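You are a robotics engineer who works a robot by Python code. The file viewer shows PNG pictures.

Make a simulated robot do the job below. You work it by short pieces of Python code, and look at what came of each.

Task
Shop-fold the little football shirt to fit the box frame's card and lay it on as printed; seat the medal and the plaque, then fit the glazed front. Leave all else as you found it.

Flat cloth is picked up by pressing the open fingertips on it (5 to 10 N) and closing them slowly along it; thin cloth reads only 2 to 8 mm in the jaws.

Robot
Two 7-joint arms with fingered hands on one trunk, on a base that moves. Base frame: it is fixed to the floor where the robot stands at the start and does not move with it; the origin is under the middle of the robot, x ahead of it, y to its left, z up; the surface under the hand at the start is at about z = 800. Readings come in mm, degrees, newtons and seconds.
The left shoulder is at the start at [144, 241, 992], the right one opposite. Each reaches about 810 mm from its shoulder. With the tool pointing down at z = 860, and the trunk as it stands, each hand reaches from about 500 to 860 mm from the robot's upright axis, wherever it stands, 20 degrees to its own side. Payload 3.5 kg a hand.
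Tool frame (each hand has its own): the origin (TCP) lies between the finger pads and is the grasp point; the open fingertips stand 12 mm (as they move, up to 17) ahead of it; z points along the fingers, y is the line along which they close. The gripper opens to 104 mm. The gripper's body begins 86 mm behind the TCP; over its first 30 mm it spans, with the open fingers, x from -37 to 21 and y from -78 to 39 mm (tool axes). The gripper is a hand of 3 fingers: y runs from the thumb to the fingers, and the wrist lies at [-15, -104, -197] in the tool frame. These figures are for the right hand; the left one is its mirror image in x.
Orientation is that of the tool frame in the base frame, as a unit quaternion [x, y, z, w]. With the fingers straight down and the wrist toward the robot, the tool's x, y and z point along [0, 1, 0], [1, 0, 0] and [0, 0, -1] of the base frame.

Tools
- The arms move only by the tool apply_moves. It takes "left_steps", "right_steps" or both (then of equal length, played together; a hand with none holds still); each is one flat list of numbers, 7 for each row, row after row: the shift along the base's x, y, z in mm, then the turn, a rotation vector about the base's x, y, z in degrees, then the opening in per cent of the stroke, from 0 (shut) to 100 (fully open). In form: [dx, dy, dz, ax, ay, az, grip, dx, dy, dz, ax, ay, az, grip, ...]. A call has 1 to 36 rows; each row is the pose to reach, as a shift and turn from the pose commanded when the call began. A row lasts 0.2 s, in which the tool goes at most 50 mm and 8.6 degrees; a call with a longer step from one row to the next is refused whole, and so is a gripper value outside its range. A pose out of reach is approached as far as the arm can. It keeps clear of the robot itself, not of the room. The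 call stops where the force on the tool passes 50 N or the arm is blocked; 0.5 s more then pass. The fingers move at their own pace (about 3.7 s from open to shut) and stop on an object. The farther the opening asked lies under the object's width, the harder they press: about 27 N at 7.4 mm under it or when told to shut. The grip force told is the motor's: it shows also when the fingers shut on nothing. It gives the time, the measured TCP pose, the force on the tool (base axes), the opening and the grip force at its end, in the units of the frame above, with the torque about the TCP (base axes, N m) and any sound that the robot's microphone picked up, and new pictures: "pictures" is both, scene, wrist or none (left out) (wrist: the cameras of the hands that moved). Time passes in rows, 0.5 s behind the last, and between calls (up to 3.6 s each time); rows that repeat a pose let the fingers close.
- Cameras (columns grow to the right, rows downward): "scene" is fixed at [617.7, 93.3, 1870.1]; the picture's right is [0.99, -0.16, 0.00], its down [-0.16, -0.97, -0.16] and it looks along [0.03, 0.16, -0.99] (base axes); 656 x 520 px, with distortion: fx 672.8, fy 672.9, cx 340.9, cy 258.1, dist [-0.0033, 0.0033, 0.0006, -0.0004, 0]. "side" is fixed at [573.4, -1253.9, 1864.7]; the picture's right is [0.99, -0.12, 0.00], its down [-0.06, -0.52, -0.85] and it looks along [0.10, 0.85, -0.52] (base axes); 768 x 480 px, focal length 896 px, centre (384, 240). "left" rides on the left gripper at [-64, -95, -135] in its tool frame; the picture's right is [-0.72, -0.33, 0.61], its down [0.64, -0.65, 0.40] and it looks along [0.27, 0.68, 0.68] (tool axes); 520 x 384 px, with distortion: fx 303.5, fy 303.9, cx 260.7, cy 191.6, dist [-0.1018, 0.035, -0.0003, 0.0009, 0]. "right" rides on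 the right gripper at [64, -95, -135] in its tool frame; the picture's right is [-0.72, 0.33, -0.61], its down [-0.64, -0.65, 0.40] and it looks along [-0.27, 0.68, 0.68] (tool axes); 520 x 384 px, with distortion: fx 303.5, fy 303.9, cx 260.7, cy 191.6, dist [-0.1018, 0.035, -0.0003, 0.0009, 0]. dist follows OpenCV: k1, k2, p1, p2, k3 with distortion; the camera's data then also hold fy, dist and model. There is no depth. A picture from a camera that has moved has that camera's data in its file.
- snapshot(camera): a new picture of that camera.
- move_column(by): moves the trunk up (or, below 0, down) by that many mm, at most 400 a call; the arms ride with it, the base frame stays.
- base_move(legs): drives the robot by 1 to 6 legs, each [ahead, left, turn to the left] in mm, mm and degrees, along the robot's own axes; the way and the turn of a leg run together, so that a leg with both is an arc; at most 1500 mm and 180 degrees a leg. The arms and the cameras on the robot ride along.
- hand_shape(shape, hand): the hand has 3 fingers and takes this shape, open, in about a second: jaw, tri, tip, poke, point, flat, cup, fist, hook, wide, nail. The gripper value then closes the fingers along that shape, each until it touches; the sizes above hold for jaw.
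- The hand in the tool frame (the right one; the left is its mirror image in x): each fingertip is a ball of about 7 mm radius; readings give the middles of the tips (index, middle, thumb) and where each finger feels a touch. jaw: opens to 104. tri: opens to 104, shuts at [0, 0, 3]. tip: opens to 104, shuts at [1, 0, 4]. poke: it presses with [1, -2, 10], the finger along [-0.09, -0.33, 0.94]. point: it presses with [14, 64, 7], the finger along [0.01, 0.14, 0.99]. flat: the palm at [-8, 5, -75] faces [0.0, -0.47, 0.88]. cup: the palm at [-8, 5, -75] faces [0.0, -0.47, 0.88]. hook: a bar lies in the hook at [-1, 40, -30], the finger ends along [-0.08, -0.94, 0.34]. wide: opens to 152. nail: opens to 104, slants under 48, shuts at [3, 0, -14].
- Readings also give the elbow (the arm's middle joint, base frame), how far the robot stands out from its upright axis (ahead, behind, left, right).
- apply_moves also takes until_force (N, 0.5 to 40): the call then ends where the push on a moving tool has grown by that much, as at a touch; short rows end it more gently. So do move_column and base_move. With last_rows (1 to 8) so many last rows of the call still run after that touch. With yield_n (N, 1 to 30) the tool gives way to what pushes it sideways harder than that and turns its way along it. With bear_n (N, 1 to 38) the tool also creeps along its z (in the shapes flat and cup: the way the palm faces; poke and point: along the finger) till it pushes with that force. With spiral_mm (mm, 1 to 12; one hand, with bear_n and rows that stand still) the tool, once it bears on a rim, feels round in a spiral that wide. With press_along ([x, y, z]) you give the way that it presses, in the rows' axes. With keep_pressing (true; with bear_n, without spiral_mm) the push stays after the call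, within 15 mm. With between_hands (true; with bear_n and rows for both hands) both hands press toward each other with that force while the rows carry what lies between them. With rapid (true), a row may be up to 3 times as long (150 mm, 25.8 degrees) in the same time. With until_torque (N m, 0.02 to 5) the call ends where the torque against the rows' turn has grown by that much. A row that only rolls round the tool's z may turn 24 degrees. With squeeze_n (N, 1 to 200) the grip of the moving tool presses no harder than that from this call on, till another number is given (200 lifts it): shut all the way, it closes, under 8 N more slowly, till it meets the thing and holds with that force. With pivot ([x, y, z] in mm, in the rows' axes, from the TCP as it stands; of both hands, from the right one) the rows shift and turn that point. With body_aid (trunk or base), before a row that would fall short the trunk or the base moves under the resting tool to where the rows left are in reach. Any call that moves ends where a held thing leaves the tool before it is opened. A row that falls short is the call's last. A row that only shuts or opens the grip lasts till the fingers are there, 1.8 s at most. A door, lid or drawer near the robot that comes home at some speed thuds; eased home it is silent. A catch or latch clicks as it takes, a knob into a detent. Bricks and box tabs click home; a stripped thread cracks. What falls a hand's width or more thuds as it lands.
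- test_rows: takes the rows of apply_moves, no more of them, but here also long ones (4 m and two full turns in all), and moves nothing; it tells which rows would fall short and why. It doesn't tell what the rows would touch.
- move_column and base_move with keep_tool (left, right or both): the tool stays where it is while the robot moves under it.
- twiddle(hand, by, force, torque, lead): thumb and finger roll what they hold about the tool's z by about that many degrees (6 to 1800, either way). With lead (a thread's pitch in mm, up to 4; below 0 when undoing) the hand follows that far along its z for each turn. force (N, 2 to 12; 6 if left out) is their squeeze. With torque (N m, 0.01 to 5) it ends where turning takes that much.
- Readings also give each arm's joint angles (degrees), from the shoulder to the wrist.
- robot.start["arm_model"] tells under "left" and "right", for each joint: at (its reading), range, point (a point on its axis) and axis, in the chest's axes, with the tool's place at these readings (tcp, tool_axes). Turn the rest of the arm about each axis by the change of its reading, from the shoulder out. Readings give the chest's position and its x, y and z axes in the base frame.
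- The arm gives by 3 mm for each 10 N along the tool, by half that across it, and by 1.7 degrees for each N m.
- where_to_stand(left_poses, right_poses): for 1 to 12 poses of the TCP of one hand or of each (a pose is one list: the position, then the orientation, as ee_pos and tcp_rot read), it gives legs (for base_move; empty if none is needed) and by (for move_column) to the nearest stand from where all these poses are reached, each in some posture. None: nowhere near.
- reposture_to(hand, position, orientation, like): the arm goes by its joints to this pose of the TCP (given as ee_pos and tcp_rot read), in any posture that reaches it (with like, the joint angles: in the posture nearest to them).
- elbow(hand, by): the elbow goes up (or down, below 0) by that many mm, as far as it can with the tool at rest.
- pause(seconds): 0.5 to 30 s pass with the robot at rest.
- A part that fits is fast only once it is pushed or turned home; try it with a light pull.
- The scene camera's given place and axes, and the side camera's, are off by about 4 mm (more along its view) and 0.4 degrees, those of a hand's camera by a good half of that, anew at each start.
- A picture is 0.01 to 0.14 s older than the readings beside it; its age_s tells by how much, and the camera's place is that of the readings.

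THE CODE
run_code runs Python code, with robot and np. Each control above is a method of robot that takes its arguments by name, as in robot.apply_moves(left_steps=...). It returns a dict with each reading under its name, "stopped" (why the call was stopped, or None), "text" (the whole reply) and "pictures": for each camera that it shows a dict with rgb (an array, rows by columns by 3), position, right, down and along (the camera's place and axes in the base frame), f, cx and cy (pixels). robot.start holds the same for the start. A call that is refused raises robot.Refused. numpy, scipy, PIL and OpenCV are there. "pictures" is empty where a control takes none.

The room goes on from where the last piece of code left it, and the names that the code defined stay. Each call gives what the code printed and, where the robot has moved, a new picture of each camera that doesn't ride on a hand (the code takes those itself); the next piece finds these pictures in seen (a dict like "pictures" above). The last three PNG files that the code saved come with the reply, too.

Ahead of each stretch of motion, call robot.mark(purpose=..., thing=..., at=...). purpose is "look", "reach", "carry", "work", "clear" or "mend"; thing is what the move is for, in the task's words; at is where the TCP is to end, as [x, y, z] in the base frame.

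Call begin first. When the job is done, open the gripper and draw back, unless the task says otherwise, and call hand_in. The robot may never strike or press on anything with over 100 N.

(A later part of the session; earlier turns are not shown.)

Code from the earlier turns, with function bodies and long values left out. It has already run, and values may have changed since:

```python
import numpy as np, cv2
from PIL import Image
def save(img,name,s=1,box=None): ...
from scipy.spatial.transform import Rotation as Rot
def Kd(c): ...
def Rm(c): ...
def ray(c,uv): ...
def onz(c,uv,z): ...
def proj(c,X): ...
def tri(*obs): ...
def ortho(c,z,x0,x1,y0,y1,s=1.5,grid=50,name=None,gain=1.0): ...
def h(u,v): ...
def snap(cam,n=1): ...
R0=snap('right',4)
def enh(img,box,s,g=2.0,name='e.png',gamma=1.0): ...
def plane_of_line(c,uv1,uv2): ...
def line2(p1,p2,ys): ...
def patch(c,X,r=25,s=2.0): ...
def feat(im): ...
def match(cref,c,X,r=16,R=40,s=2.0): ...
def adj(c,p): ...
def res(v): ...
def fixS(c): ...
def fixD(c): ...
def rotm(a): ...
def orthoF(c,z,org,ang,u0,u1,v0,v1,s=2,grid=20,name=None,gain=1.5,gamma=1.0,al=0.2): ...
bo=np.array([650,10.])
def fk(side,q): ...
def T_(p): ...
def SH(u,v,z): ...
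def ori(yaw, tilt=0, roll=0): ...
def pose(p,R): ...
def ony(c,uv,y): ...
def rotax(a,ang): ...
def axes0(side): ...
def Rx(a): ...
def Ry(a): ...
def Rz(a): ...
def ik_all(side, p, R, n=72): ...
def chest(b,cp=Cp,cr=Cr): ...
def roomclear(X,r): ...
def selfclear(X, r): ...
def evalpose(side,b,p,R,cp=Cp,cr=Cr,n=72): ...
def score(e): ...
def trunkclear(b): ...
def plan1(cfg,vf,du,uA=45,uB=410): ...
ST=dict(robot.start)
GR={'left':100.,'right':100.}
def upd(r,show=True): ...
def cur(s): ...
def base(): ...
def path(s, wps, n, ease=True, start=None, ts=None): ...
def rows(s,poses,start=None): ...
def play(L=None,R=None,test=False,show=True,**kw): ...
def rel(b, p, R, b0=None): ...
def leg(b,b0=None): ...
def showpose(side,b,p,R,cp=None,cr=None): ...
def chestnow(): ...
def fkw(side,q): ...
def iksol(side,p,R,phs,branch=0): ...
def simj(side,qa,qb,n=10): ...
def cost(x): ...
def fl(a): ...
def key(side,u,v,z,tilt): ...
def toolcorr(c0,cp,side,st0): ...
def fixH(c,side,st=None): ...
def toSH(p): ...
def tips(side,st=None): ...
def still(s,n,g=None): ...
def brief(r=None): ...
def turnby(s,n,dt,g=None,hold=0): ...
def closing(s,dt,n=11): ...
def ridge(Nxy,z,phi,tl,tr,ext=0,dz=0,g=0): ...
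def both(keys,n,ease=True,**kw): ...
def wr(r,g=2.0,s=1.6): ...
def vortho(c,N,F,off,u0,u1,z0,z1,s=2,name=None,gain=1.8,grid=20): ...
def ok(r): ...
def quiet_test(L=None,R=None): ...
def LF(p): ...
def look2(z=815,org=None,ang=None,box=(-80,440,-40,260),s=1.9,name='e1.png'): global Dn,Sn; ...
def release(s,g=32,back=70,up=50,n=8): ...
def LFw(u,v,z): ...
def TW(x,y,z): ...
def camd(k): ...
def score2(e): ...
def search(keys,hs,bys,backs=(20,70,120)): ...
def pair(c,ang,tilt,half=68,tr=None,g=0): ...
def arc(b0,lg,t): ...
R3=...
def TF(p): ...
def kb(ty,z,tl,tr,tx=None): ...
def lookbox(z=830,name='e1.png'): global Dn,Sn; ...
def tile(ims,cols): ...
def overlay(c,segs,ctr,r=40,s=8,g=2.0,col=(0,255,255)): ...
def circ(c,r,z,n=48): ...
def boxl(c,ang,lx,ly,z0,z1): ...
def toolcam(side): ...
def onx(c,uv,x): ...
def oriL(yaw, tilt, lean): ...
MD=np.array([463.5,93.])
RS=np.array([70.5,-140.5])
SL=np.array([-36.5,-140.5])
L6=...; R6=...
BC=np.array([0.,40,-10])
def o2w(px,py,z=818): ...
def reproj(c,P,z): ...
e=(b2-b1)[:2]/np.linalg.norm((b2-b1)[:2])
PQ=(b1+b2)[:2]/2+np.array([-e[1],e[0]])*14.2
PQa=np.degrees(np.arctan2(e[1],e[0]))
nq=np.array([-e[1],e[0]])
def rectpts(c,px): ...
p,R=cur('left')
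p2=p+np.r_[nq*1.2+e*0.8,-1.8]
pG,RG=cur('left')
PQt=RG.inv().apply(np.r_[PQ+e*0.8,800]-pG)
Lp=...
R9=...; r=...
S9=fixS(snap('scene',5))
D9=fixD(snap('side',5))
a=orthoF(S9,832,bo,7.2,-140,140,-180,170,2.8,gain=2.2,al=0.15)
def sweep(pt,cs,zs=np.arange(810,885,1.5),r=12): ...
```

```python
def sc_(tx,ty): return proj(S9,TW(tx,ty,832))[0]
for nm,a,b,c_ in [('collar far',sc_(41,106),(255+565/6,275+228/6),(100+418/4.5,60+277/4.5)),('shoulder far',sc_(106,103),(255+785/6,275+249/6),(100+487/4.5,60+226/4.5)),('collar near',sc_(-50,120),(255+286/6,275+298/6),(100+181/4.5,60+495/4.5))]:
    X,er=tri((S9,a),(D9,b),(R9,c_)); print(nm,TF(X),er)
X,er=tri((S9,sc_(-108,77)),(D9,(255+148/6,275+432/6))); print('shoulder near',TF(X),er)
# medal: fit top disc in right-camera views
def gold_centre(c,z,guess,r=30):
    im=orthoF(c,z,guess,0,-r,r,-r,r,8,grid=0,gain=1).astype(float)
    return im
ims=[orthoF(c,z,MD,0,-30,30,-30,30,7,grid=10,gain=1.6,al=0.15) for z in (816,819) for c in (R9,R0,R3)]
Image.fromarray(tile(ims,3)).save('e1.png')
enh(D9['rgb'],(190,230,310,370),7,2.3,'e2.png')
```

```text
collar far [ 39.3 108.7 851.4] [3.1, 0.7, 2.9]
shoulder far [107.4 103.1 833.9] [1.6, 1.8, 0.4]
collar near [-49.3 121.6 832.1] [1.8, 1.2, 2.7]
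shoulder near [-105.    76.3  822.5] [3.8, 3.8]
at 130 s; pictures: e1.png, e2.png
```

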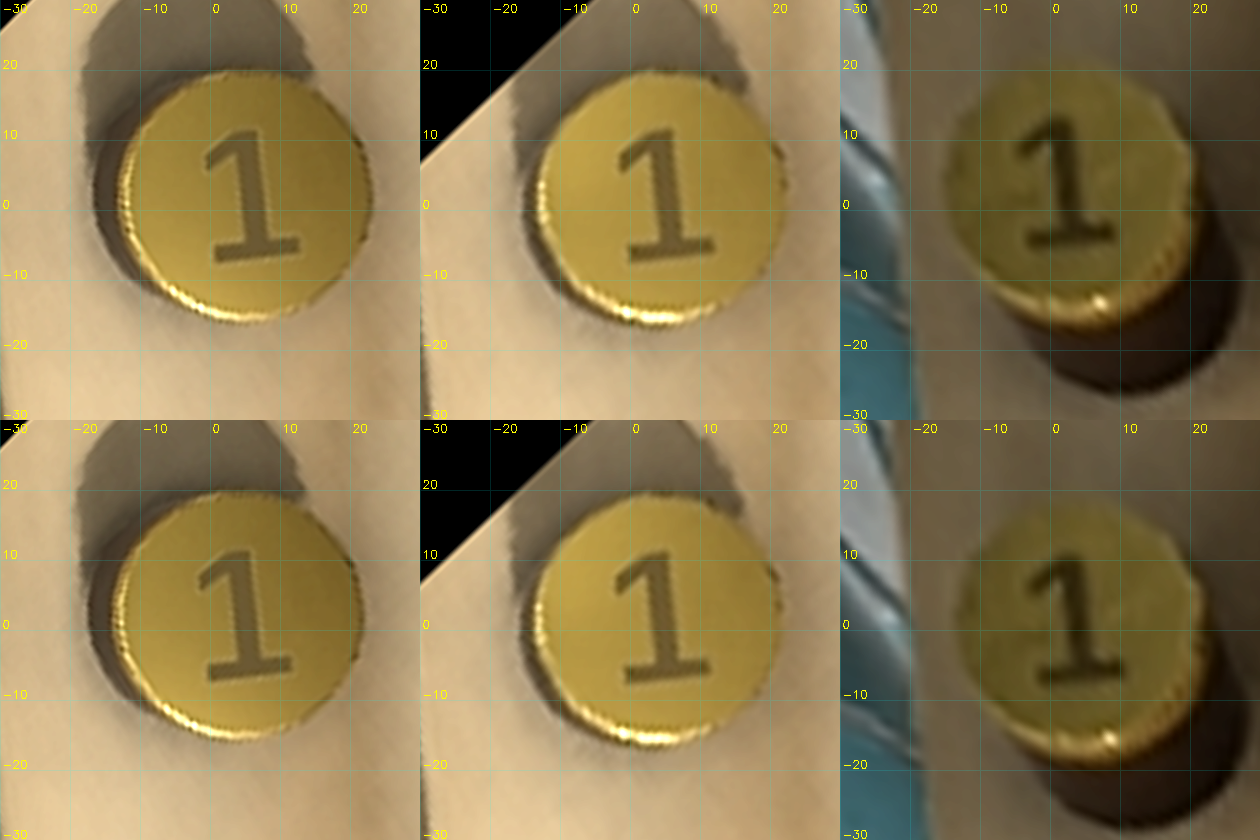

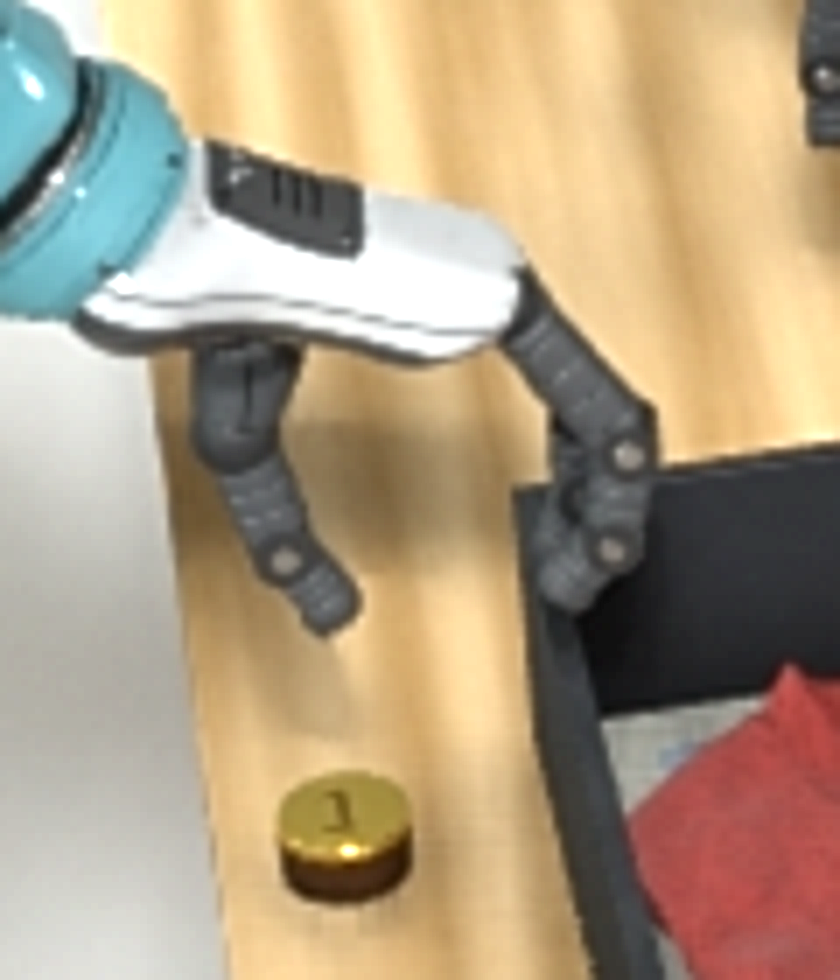

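```python
MD=np.array([467.3,95.0])
print('outer wall base',TF(onz(R9,(111/1.8,393/1.8),800)),TF(onz(R9,(584/1.8,664/1.8),800)),'top',TF(onz(R9,(163/1.8,294/1.8),881)),'medal',TF(np.r_[MD,0]))
r=upd(robot.hand_shape(shape='tip',hand='right'),False); GR['right']=100; brief(r)
Rm_=ori(7.2,5)
Rp=path('right',[(np.r_[MD+[2,-8],925],Rm_,62),(np.r_[MD+[-2,0],885],Rm_,45)],9); Rp=[(p,R,45) for p,R,g in Rp]
if quiet_test(R=Rp):
    r=play(R=Rp,show=False); brief(r)
    R10=snap('right',3);ST10=dict(ST);D10=fixD(snap('side',3))
    enh(R10['rgb'],(0,0,520,384),1.8,1.8,'right.png'); enh(D10['rgb'],(180,240,300,380),7,2.3,'e2.png')
```

```text
outer wall base [-112.6  150.4  800. ] [-111.2 -175.6  800. ] top [-112.4  151.3  881. ] medal [-170.6  107.2    0. ]
left [658.1 238.6 939.6] yaw 4.4 tilt 0.3 roll 5.1 F [-0.6, 0.0, -0.6] T [-0.01, -0.09, -0.01] w 86.8 gf 14.4 el [402.0, 450.0, 1058.0] q [130.5, 55.9, -87.9, 105.1, 70.5, -91.7, 59.0] tips [[-6.6, 53.1, 4.2], [10.9, 52.1, 3.7], [1.8, -47.8, 2.7]]
right [503.   40.7 935.1] yaw 2.1 tilt 7.9 roll -0.1 F [0.4, 0.0, -0.3] T [0.0, -0.01, 0.02] w 94.7 gf 0.2 el [339.0, -250.0, 1174.0] q [148.5, 2.8, -97.8, 108.2, 79.0, -76.1, 97.9] tips [[0.3, 55.9, 3.2], [-9.0, -4.1, -42.9], [0.1, -58.1, 2.3]]
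t 130.6 stopped None ['left_touch: [[-5.5, 47.2, -4.2], [11.2, 46.7, 3.5], [-0.2, -43.4, 1.1]]']
left [658.3 238.6 939.2] yaw 4.4 tilt 0.3 roll 5.1 F [-0.3, 0.2, -0.5] T [-0.03, -0.04, -0.02] w 88.8 gf 13.7 el [402.0, 450.0, 1058.0] q [130.5, 55.9, -87.9, 105.1, 70.5, -91.7, 59.0] tips [[-7.5, 51.6, 5.5], [10.7, 51.5, 4.0], [0.3, -50.4, 3.3]]
right [465.3  94.9 884.9] yaw 7.3 tilt 5.0 roll 0.0 F [-0.2, -0.7, 1.0] T [0.07, 0.03, 0.06] w 46.9 gf 0.0 el [375.0, -211.0, 1116.0] q [135.5, -5.9, -91.6, 108.3, 70.4, -84.3, 100.6] tips [[-0.3, 29.6, 4.6], [-8.3, -4.2, -47.0], [1.0, -31.1, 3.5]]
t 133.0 stopped None ['left_touch: [[-7.4, 44.7, -2.7], [10.7, 46.1, 4.3], [-0.4, -44.1, 1.2]]']
at 133 s; pictures: scene, side, right.png, e2.png
```

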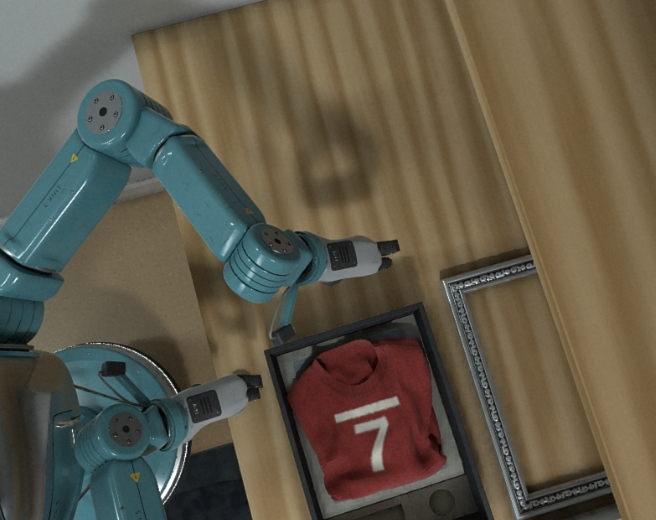

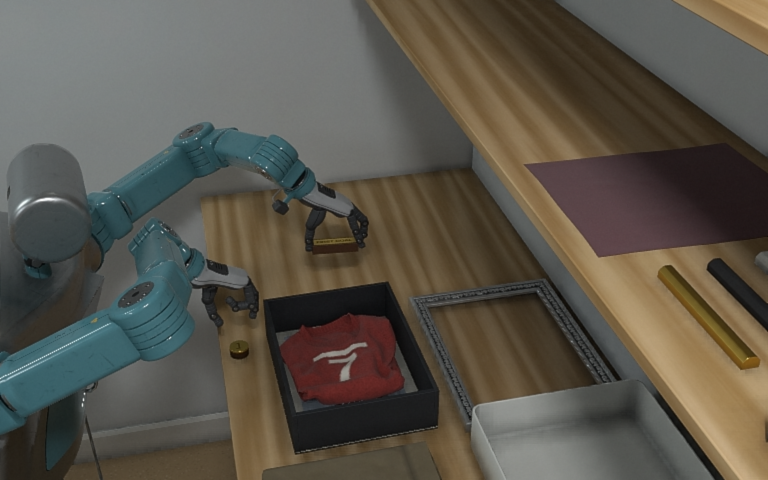

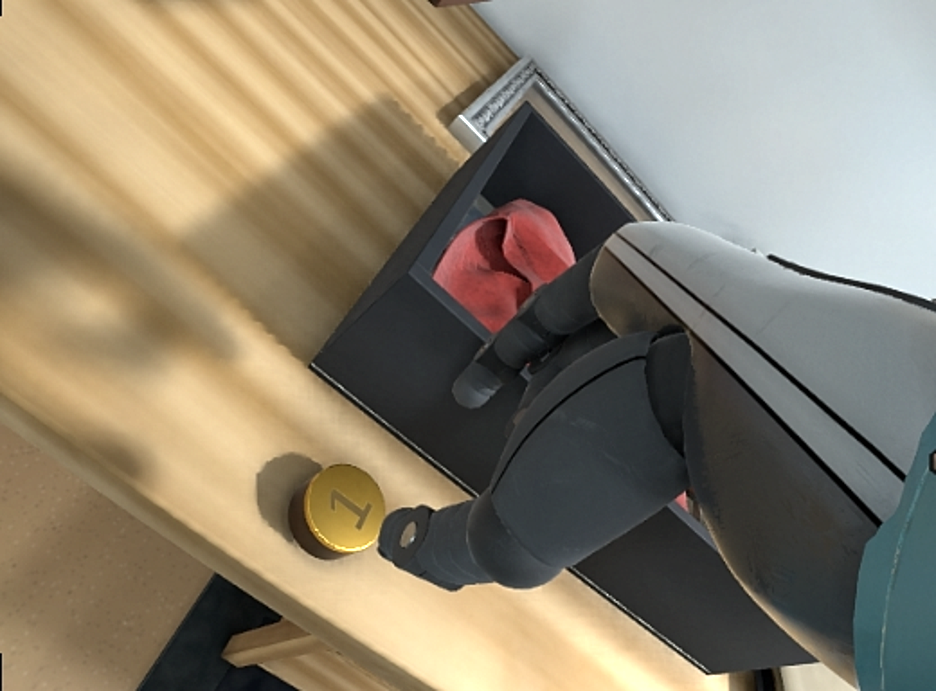

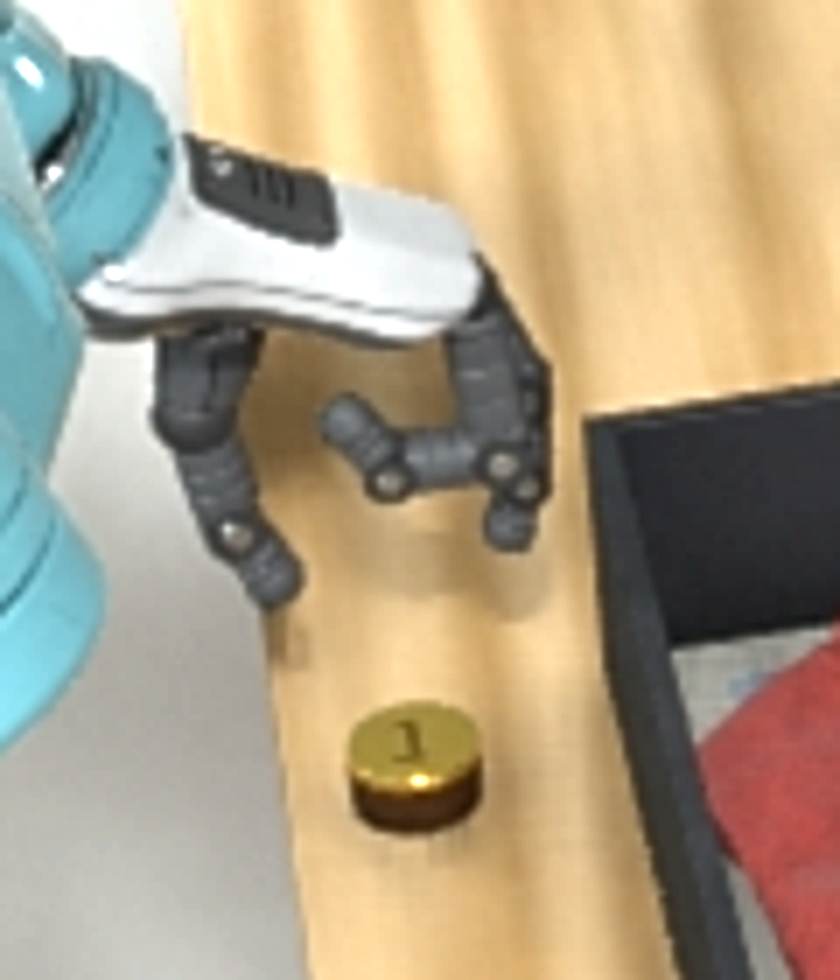

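```python
def disc_fit(c,z,guess,rad=17.75):
    # centre of the gold top face on plane z
    s=8;r=30; im=orthoF(c,z,guess,0,-r,r,-r,r,s,grid=0,gain=1).astype(float)
    m=((im[...,0]+im[...,1])/2-im[...,2])/(im.sum(2)/3+1); g=(im[...,1]/(im[...,0]+1))
    mk=((m>0.62)&(g>0.72)).astype(np.uint8); mk=cv2.morphologyEx(mk,cv2.MORPH_OPEN,np.ones((7,7)))
    cs,_=cv2.findContours(mk,cv2.RETR_EXTERNAL,cv2.CHAIN_APPROX_NONE); cn_=max(cs,key=cv2.contourArea); hull=cv2.convexHull(cn_)
    (x,y),rr=cv2.minEnclosingCircle(hull)
    return np.array([guess[0]-r+(x+.5)/s,guess[1]+r-(y+.5)/s]).round(1),round(rr/s,1)
for z in (816,818.5,821): print(z,[disc_fit(c,z,MD) for c in (R9,R10,R0,R3)])
ims=[orthoF(c,818.5,MD,0,-30,30,-30,30,7,grid=10,gain=1.6,al=0.15) for c in (R9,R10)]
Image.fromarray(tile(ims,2)).save('e1.png')
```

```text
816 [(array([468.9,  95.7]), 18.2), (array([467.4,  95.9]), 18.5), (array([468.7,  95.8]), 17.9), (array([466.7,  95.1]), 18.4)]
818.5 [(array([468.1,  95.8]), 18.0), (array([465.9,  96.6]), 18.3), (array([468.1,  95.4]), 17.8), (array([467.9,  93. ]), 18.2)]
821 [(array([467.1,  95.7]), 17.8), (array([464.4,  97.2]), 18.1), (array([467.7,  95.2]), 17.7), (array([469.1,  91. ]), 18.1)]
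at 133 s; pictures: e1.png
```

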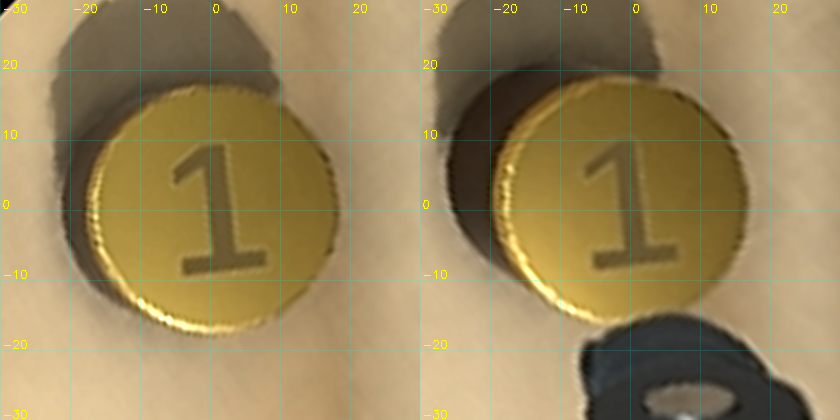

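```python
MD=np.array([466.8,95.7]); Rm_=ori(7.2,1.5)
pm_=np.r_[MD,812.5]-Rm_.apply([0.3,-0.6,4.0])
Rp=path('right',[(pm_+[0,0,16],Rm_,45)],4)
if quiet_test(R=Rp+[(pm_,Rm_,45)]):
    r=play(R=Rp,show=False)
    r=play(R=path('right',[(pm_,Rm_,45)],2,ease=False),until_force=4,show=False,pictures='wrist'); brief(r)
    c=r['pictures']['right']; Image.fromarray(overlay(c,[circ(MD,17.7,817.3),circ(MD,16.5,800)]+[circ(t,1,t[2]) for t in tips('right')[[0,2]]],np.r_[MD,812],75,6,2.0)).save('e1.png')
```

```text
left [658.  238.6 939.6] yaw 4.4 tilt 0.3 roll 5.1 F [-0.4, 0.1, -0.2] T [-0.02, -0.03, -0.02] w 88.4 gf 14.4 el [402.0, 450.0, 1058.0] q [130.5, 55.9, -87.9, 105.1, 70.6, -91.7, 59.0] tips [[-5.1, 52.4, 5.0], [11.4, 49.5, 4.3], [0.4, -50.8, 3.5]]
right [467.4  96.  816.3] yaw 7.0 tilt 1.5 roll -0.1 F [-0.6, -0.6, 0.7] T [0.08, -0.03, 0.04] w 46.9 gf 0.1 el [397.0, -208.0, 1043.0] q [121.0, -7.2, -93.4, 107.2, 60.4, -88.2, 99.6] tips [[-0.3, 29.6, 4.6], [-8.3, -4.2, -47.0], [1.0, -31.1, 3.5]]
t 135.5 stopped None ['left_touch: [[-5.4, 44.4, -2.0], [11.0, 45.1, 4.6], [-0.9, -44.7, 0.9]]']
at 135 s; pictures: scene, side, e1.png
```

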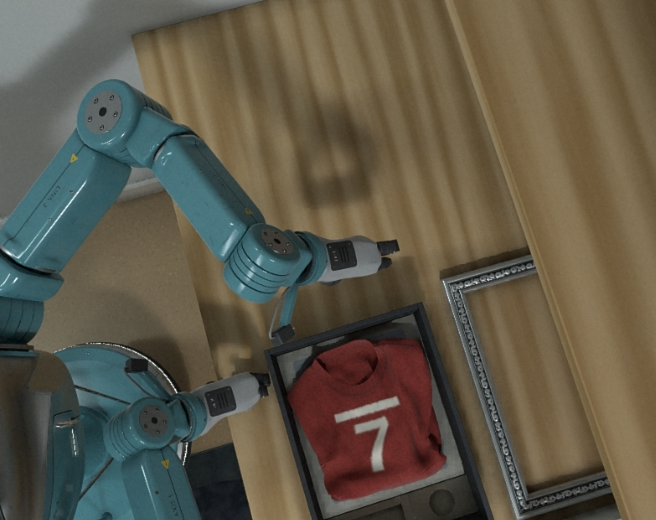

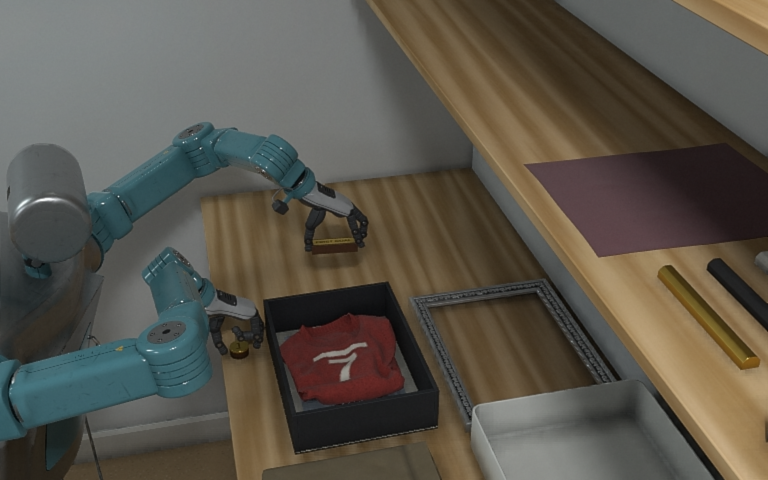

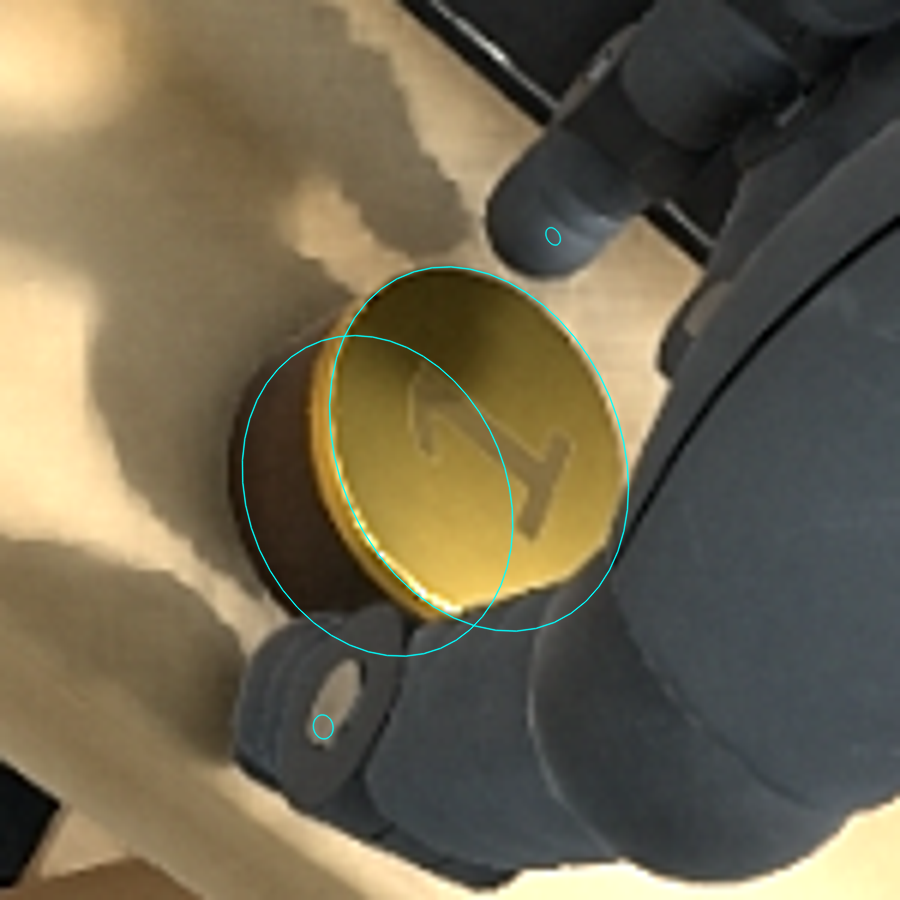

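```python
robot.mark(purpose='carry',thing='medal',at=fl(TW(*RS,822)))
r=play(R=still('right',3,22),squeeze_n=10,show=False,pictures='wrist'); brief(r)
R11=r['pictures']['right']; ST11=dict(ST); pM,RM=cur('right')
Image.fromarray(overlay(R11,[circ(MD,17.7,817.3),circ(MD,17.3,799.5)],np.r_[MD,812],75,5,2.0)).save('e1.png')
if 30<ST['right_gripper_width']<38:
    Rs=ori(7.2,1.5,-3)
    Rp=path('right',[(pM+[0,0,60],RM,22),(np.array([490.,75,925]),RM,22),(TW(30,-105,935),Rs,22),(TW(68,-135,905),Rs,22)],17)
    print(TF(Rp[5][0]),TF(Rp[4][0]),TF(Rp[3][0]),TF(Rp[6][0]))
    if quiet_test(R=Rp+[(TW(*RS,820),Rs,22)]):
        r=play(R=Rp,show=False); brief(r)
        R12=snap('right',4);ST12=dict(ST); S12=fixS(snap('scene',3))
        enh(R12['rgb'],(0,0,520,384),2,2.2,'right.png')
```

```text
left [658.1 238.6 939.5] yaw 4.4 tilt 0.3 roll 5.1 F [-0.5, -0.1, -0.2] T [0.0, -0.04, 0.0] w 88.4 gf 13.7 el [402.0, 450.0, 1058.0] q [130.5, 55.9, -87.9, 105.1, 70.6, -91.7, 59.0] tips [[-5.1, 52.4, 5.0], [11.4, 49.5, 4.3], [0.4, -50.8, 3.5]]
right [467.6  95.9 816.1] yaw 7.0 tilt 1.5 roll -0.1 F [-0.8, -0.7, 0.4] T [0.1, -0.08, 0.04] w 34.0 gf 9.9 el [397.0, -208.0, 1043.0] q [121.0, -7.2, -93.4, 107.2, 60.3, -88.1, 99.6] tips [[0.9, 22.7, 2.7], [-9.4, -4.1, -56.7], [-0.1, -23.0, 3.7]]
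t 137.0 stopped None ['left_mean force: [-0.37, -0.03, -0.23]', 'left_touch: [[-5.8, 45.0, -2.0], [11.3, 44.6, 3.9], [-0.4, -45.0, 0.6]]', 'right_mean force: [-0.74, -0.57, 0.37]', 'right_touch: [[0.0, 18.2, 2.9], -, [-1.4, -18.6, 3.2]]']
[-140.    72.3  926.9] [-154.4   89.   922.5] [-167.3  104.6  894.8] [-122.4   52.3  929.2]
left [658.1 238.5 939.6] yaw 4.4 tilt 0.3 roll 5.1 F [0.0, -0.1, -0.8] T [0.01, -0.02, -0.01] w 88.4 gf 13.8 el [402.0, 450.0, 1058.0] q [130.5, 55.8, -87.9, 105.1, 70.5, -91.6, 59.0] tips [[-5.1, 52.4, 5.0], [12.0, 50.0, 3.7], [0.7, -50.3, 2.3]]
right [ 734.8 -116.2  905.2] yaw 7.3 tilt 1.5 roll -3.3 F [0.4, -0.4, 0.3] T [0.06, 0.11, 0.05] w 34.0 gf 10.0 el [391.0, -276.0, 1050.0] q [121.5, 5.9, -87.4, 52.3, 74.4, -67.7, 31.3] tips [[0.9, 22.7, 2.7], [-8.1, -3.7, -59.6], [1.0, -23.0, 3.1]]
t 141.1 stopped None ['left_touch: [[-6.0, 45.1, -2.3], [11.6, 45.6, 4.1], [1.4, -45.4, 0.8]]', 'right_touch: [[0.9, 18.2, 2.6], -, [0.4, -17.5, 2.7]]']
at 141 s; pictures: scene, side, e1.png, right.png
```

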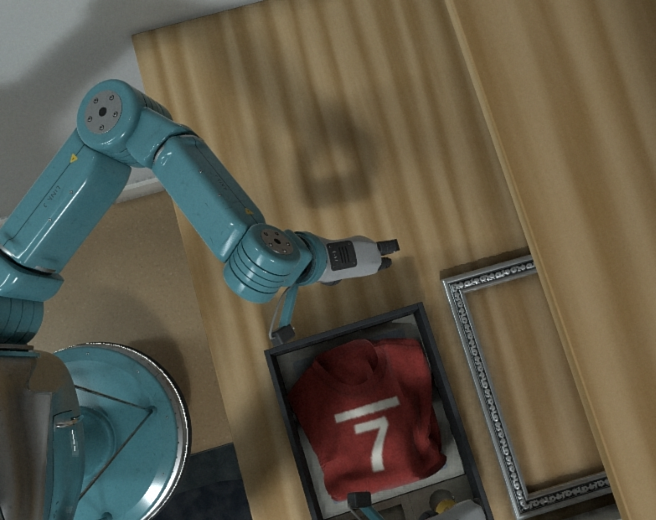

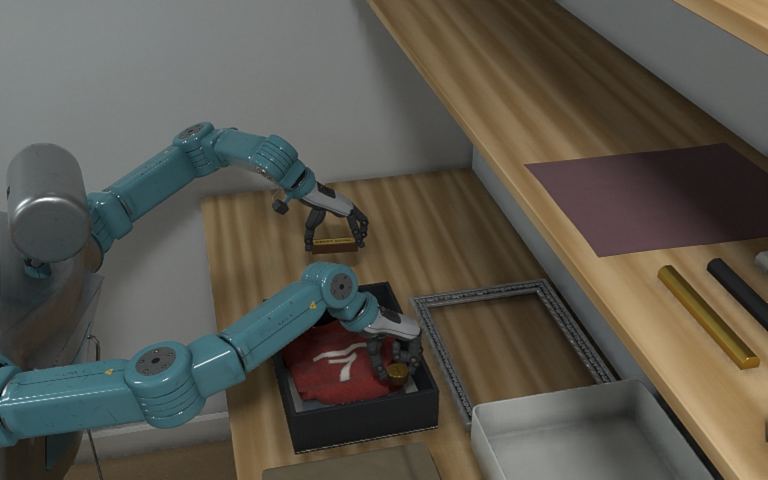

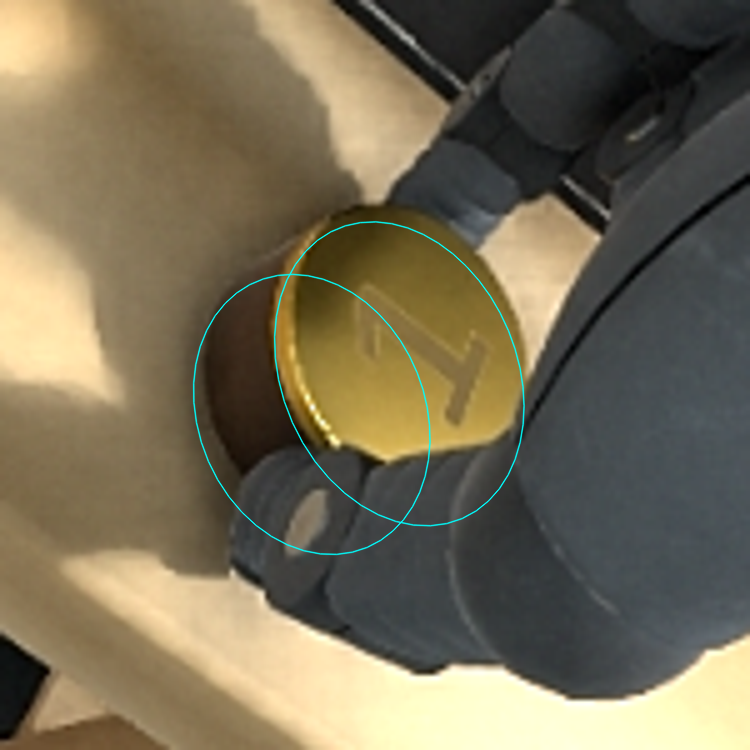

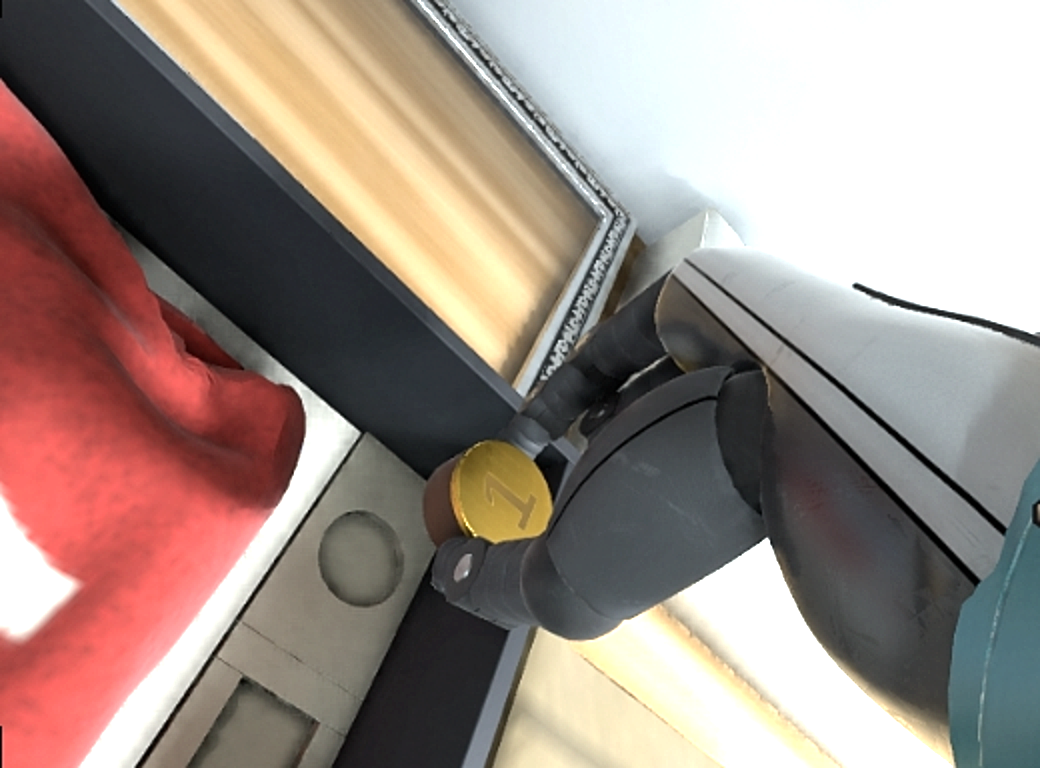

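```python
import inspect
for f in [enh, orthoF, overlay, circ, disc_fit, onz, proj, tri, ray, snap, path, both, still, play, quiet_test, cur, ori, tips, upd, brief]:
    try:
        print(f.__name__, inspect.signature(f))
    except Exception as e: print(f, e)
print(type(R12), R12.keys())
print(cur('right'), cur('left'))
from PIL import Image
im=Image.fromarray(R12['rgb']).resize((1040,768),Image.LANCZOS); im.save('/tmp/r12.png')
im=Image.fromarray(S12['rgb']).resize((1312,1040),Image.LANCZOS); im.save('/tmp/s12.png')
```

```text
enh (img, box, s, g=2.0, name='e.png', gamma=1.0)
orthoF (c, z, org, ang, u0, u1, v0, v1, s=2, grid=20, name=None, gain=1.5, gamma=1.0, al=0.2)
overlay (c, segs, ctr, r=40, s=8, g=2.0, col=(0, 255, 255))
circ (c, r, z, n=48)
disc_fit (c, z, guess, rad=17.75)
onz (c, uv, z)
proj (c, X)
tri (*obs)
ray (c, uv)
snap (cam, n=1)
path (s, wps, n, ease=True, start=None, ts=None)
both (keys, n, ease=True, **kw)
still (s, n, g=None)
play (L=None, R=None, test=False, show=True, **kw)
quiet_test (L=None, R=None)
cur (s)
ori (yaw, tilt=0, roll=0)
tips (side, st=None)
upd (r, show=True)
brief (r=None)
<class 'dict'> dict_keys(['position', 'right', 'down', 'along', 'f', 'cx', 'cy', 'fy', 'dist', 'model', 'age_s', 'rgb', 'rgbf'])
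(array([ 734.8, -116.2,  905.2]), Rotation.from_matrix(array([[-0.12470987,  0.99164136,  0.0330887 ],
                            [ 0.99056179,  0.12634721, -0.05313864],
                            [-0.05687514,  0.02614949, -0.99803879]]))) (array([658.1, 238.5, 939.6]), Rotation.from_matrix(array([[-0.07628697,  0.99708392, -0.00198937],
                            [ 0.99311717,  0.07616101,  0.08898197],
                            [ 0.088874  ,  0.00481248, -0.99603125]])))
at 141 s; pictures: r12.png, s12.png
```

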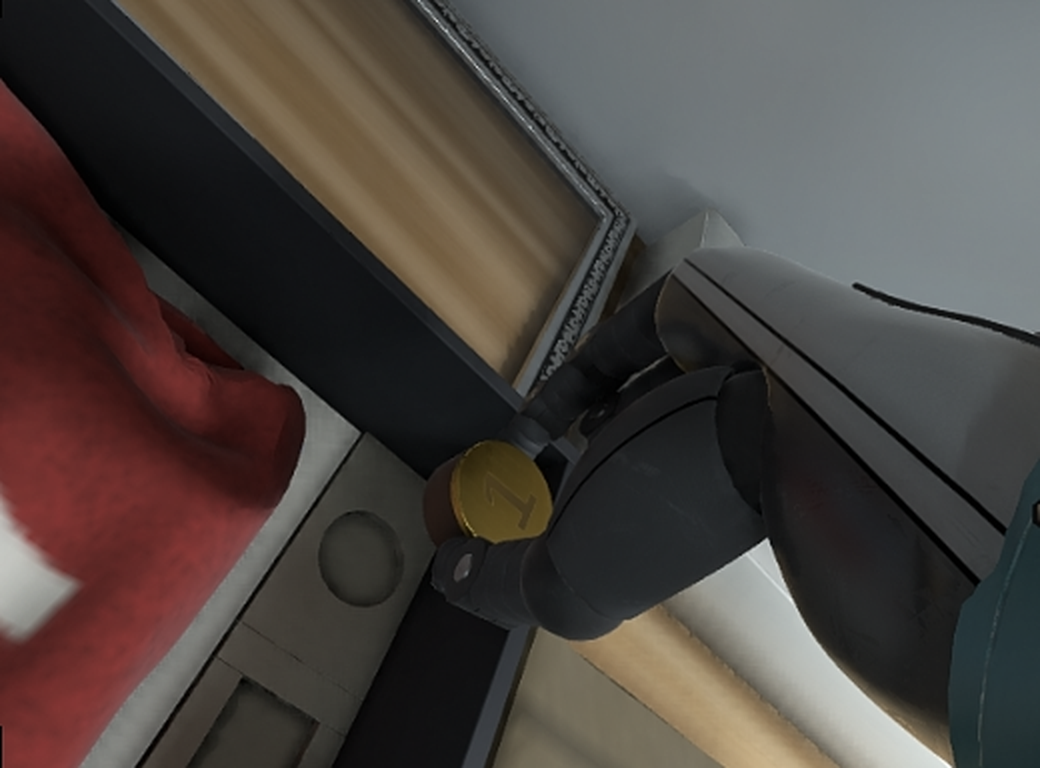

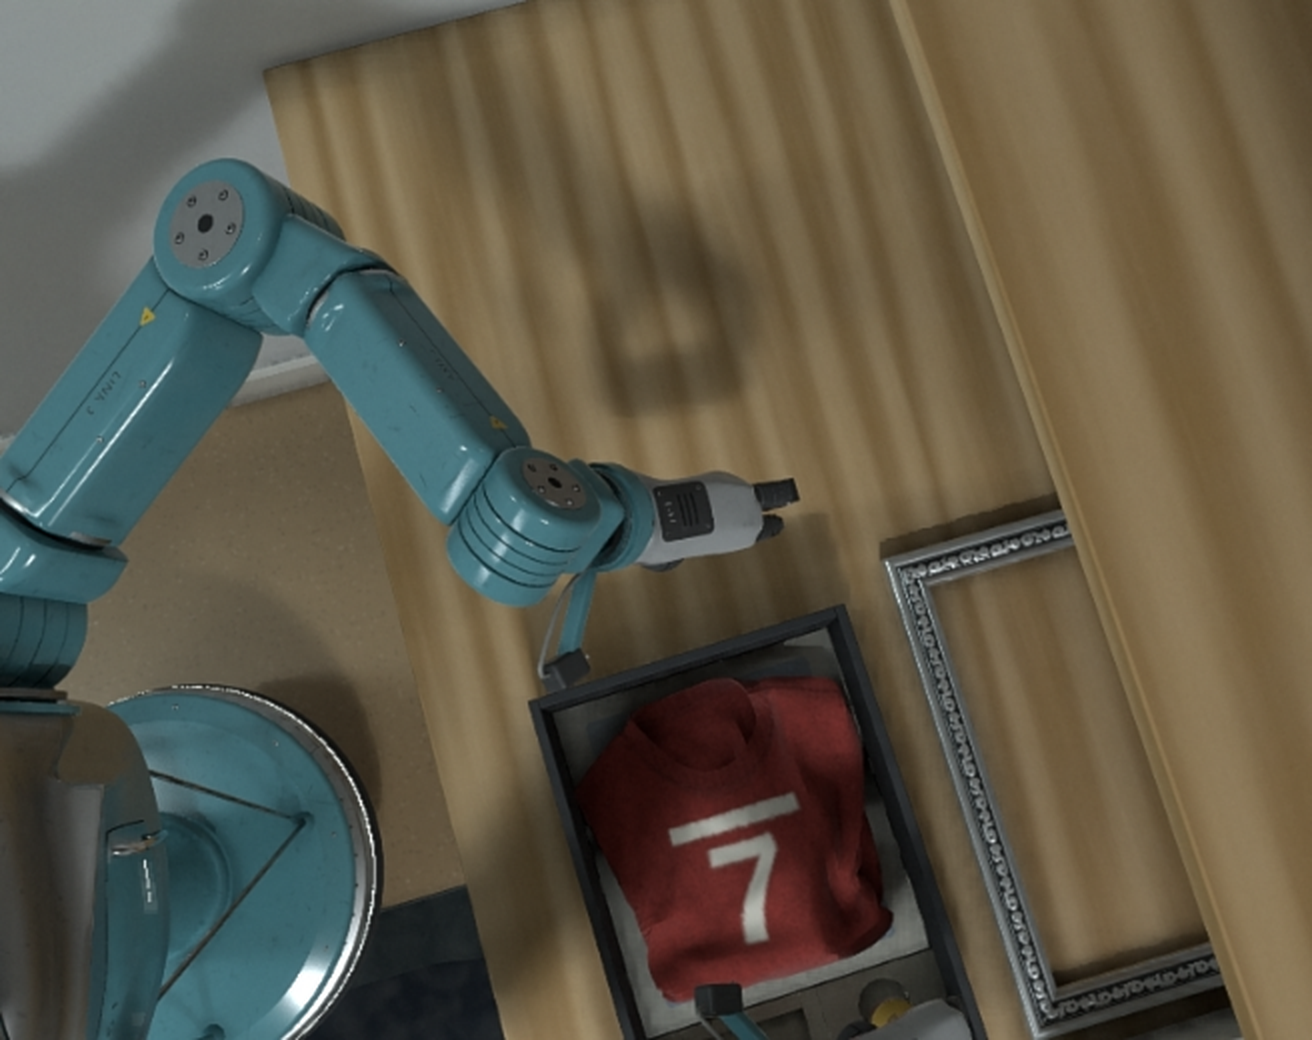

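```python
a=enh(R12['rgb'],(140,200,300,330),7,2.2,'e1.png')
```

```text
at 141 s; pictures: e1.png
```

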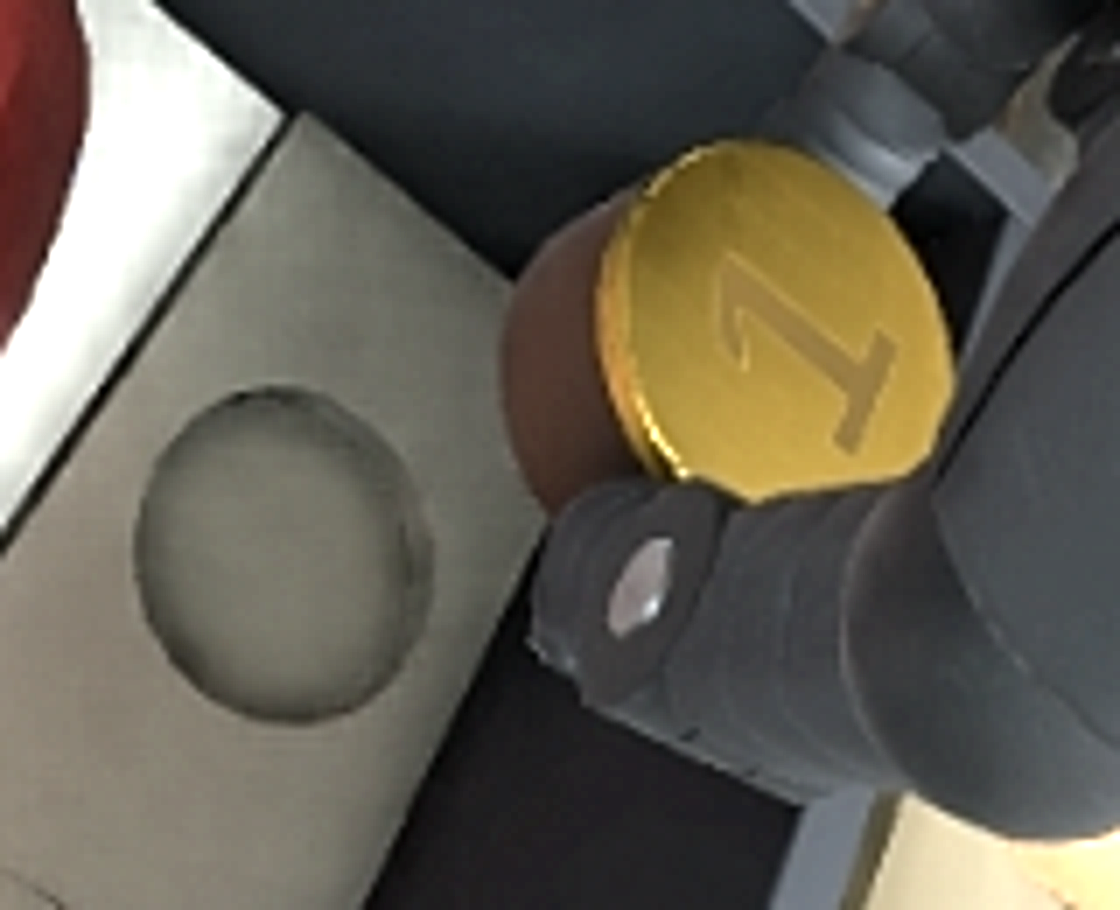

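```python
from scipy.optimize import least_squares
def px(pts,s=7,o=(140,200)): return (np.array(pts,float)+0.5)/s-0.5+np.array(o)
rim=px([(135,555),(150,490),(190,425),(240,392),(280,386),(330,400),(380,440),(420,500),(435,560),(425,620),(395,675),(350,712),(300,724),(240,710),(185,670),(148,610)])
def cfit(P):
    A=np.c_[2*P[:,:2],np.ones(len(P))]; s=np.linalg.lstsq(A,(P[:,:2]**2).sum(1),rcond=None)[0]; r=np.sqrt(s[2]+s[0]**2+s[1]**2)
    return s[:2],r,np.std(np.linalg.norm(P[:,:2]-s[:2],axis=1))
for z in [806,809,812,815]:
    P=np.array([onz(R12,u,z) for u in rim]).reshape(-1,3); c,r,e=cfit(P); print(z,c.round(1),TF([*c,z]),round(r,2),round(e,2))
top=px([(745,141),(790,148),(840,175),(900,230),(940,300),(955,370),(945,420),(925,460),(640,360),(628,290),(640,230),(670,175),(705,150),(690,455)])
p,Rr=cur('right')
for z in [903,905,907,909]:
    P=np.array([onz(R12,u,z) for u in top]).reshape(-1,3); c,r,e=cfit(P); print('top',z,(c-p[:2]).round(1),round(r,2),round(e,2))
bot=px([(545,240),(518,285),(502,340),(500,390),(512,450),(540,505)])
for z in [885,887,889,891]:
    P=np.array([onz(R12,u,z) for u in bot]).reshape(-1,3); c,r,e=cfit(P); print('bot',z,(c-p[:2]).round(1),round(r,2),round(e,2))
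print(TW(*RS,809), tips('right'))
print(ST12['text'] if 'text' in ST12 else ST12.keys())
```

```text
806 [ 744.1 -120.5] [  77.  -141.2  806. ] 19.28 0.29
809 [ 742.5 -119.6] [  75.6 -140.2  809. ] 19.02 0.28
812 [ 741.  -118.8] [  74.2 -139.2  812. ] 18.77 0.28
815 [ 739.5 -118. ] [  72.8 -138.2  815. ] 18.51 0.28
top 903 [ 6.3 -1. ] 17.45 0.51
top 905 [ 4.5 -0. ] 17.18 0.5
top 907 [2.8 0.9] 16.92 0.49
top 909 [1.1 1.8] 16.65 0.48
bot 885 [ 5.4 -1.5] 18.18 0.1
bot 887 [ 3.9 -0.6] 17.93 0.1
bot 889 [2.4 0.2] 17.69 0.1
bot 891 [0.9 1. ] 17.44 0.1
[ 737.55340576 -120.55612257  809.        ] [[ 757.28735948 -112.58388708  903.04770102]
 [ 730.16899047 -121.52397236  965.04704729]
 [ 711.97011381 -118.28015378  901.4477664 ]]
time_s: 141.1
left_ee_pos: [658.1, 238.5, 939.6]
left_tcp_rot: [0.679, 0.733, 0.032, -0.031]
left_force: [0.0, -0.1, -0.8]
left_wrist_torque: [0.01, -0.02, -0.01]
left_gripper_width: 88.4
left_grasp_force: 13.8
left_shape: jaw
left_fingertips: [[-5.1, 52.4, 5.0], [12.0, 50.0, 3.7], [0.7, -50.3, 2.3]]
left_touch: [[-6.0, 45.1, -2.3], [11.6, 45.6, 4.1], [1.4, -45.4, 0.8]]
left_joint angles: [130.5, 55.8, -87.9, 105.1, 70.5, -91.6, 59.0]
left_elbow: [402.0, 450.0, 1058.0]
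right_ee_pos: [734.8, -116.2, 905.2]
right_tcp_rot: [0.661, 0.75, -0.009, 0.03]
right_force: [0.4, -0.4, 0.3]
right_wrist_torque: [0.06, 0.11, 0.05]
right_gripper_width: 34.0
right_grasp_force: 10.0
right_shape: tip
right_fingertips: [[0.9, 22.7, 2.7], [-8.1, -3.7, -59.6], [1.0, -23.0, 3.1]]
right_touch: [[0.9, 18.2, 2.6], -, [0.4, -17.5, 2.7]]
right_joint angles: [121.5, 5.9, -87.4, 52.3, 74.4, -67.7, 31.3]
right_elbow: [391.0, -276.0, 1050.0]
right joints allow a turn about the tool's z of: [50.0, -40.0]
trunk travel left (down, up): [-92.0, 662.0]
robot x, y, heading: [-0.9, 40.1, -10.1]
stands out: [800.0, 240.0, 540.0, 310.0]
chest position: [122.6, 18.1, 998.1]
chest axes: [[0.9224, -0.1641, -0.3498], [0.1751, 0.9846, 0.0], [0.3444, -0.0612, 0.9368]]
at 141 s; pictures: none, as the robot has not moved
```

```python
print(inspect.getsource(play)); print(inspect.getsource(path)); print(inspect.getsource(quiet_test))
tgt=np.array([738.6,-120.2,842.])
R_=path('right',[(np.array([738.6,-120.2,885.]),Rs,22),(tgt,Rs,22)],6)
print(np.array(R_).reshape(-1,7).round(1))
print(quiet_test(None,R_))
```

```text
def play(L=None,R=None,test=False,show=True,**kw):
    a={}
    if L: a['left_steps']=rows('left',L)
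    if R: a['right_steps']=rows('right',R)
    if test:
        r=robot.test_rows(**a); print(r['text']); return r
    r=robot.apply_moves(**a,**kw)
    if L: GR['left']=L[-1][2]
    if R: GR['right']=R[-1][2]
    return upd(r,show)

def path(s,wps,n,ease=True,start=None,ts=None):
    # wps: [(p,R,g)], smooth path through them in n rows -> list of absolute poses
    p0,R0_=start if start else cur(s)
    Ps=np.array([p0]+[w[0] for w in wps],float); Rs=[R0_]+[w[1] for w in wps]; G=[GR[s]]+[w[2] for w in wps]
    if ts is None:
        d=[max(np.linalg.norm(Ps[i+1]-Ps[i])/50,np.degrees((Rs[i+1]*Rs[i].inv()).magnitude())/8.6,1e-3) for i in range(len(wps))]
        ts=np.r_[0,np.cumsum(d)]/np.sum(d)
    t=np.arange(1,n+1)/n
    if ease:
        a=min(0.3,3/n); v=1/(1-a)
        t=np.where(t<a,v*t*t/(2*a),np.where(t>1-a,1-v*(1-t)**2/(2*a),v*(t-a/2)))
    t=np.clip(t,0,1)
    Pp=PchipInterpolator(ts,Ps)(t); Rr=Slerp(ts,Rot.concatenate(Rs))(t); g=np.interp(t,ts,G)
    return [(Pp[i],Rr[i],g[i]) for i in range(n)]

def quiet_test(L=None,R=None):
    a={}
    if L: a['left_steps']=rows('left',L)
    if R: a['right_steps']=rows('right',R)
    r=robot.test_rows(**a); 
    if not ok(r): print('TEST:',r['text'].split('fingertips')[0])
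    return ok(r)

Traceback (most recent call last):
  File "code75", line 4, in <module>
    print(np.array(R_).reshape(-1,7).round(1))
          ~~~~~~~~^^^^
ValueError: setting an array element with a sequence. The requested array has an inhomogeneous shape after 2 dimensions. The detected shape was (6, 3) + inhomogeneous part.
at 141 s; pictures: none, as the robot has not moved
```

```python
robot.mark(purpose="carry",thing="medal",at=fl([738.6,-120.2,822]))
if quiet_test(None,R_):
    r=play(None,R_,show=False); brief(r)
    R13=snap('right',3); ST13=dict(ST)
    enh(R13['rgb'],(160,190,320,320),7,2.2,'e1.png')
    Image.fromarray(R13['rgb']).resize((1040,768),Image.LANCZOS).save('r13.png')
```

```text
left [658.1 238.6 939.6] yaw 4.4 tilt 0.3 roll 5.1 F [-0.2, -0.4, -0.6] T [0.04, -0.04, 0.01] w 88.4 gf 13.6 el [402.0, 450.0, 1058.0] q [130.4, 55.9, -88.0, 105.1, 70.5, -91.6, 59.0] tips [[-5.1, 52.4, 5.0], [11.4, 49.7, 3.5], [0.3, -50.6, 2.7]]
right [ 738.3 -119.9  841.3] yaw 7.3 tilt 1.6 roll -2.9 F [-0.2, -0.5, 0.6] T [0.07, 0.03, 0.04] w 34.0 gf 9.7 el [393.0, -287.0, 1020.0] q [115.9, 7.9, -91.0, 55.8, 71.1, -61.4, 35.2] tips [[0.9, 22.7, 2.7], [-8.1, -3.7, -59.6], [1.0, -23.0, 3.1]]
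t 142.6 stopped None ['left_touch: [[-6.8, 44.5, -2.7], [13.0, 45.1, 4.0], [0.3, -45.5, 0.8]]', 'right_touch: [[-0.4, 17.7, 3.4], -, [0.6, -18.6, 3.0]]']
at 143 s; pictures: scene, side, e1.png, r13.png
```

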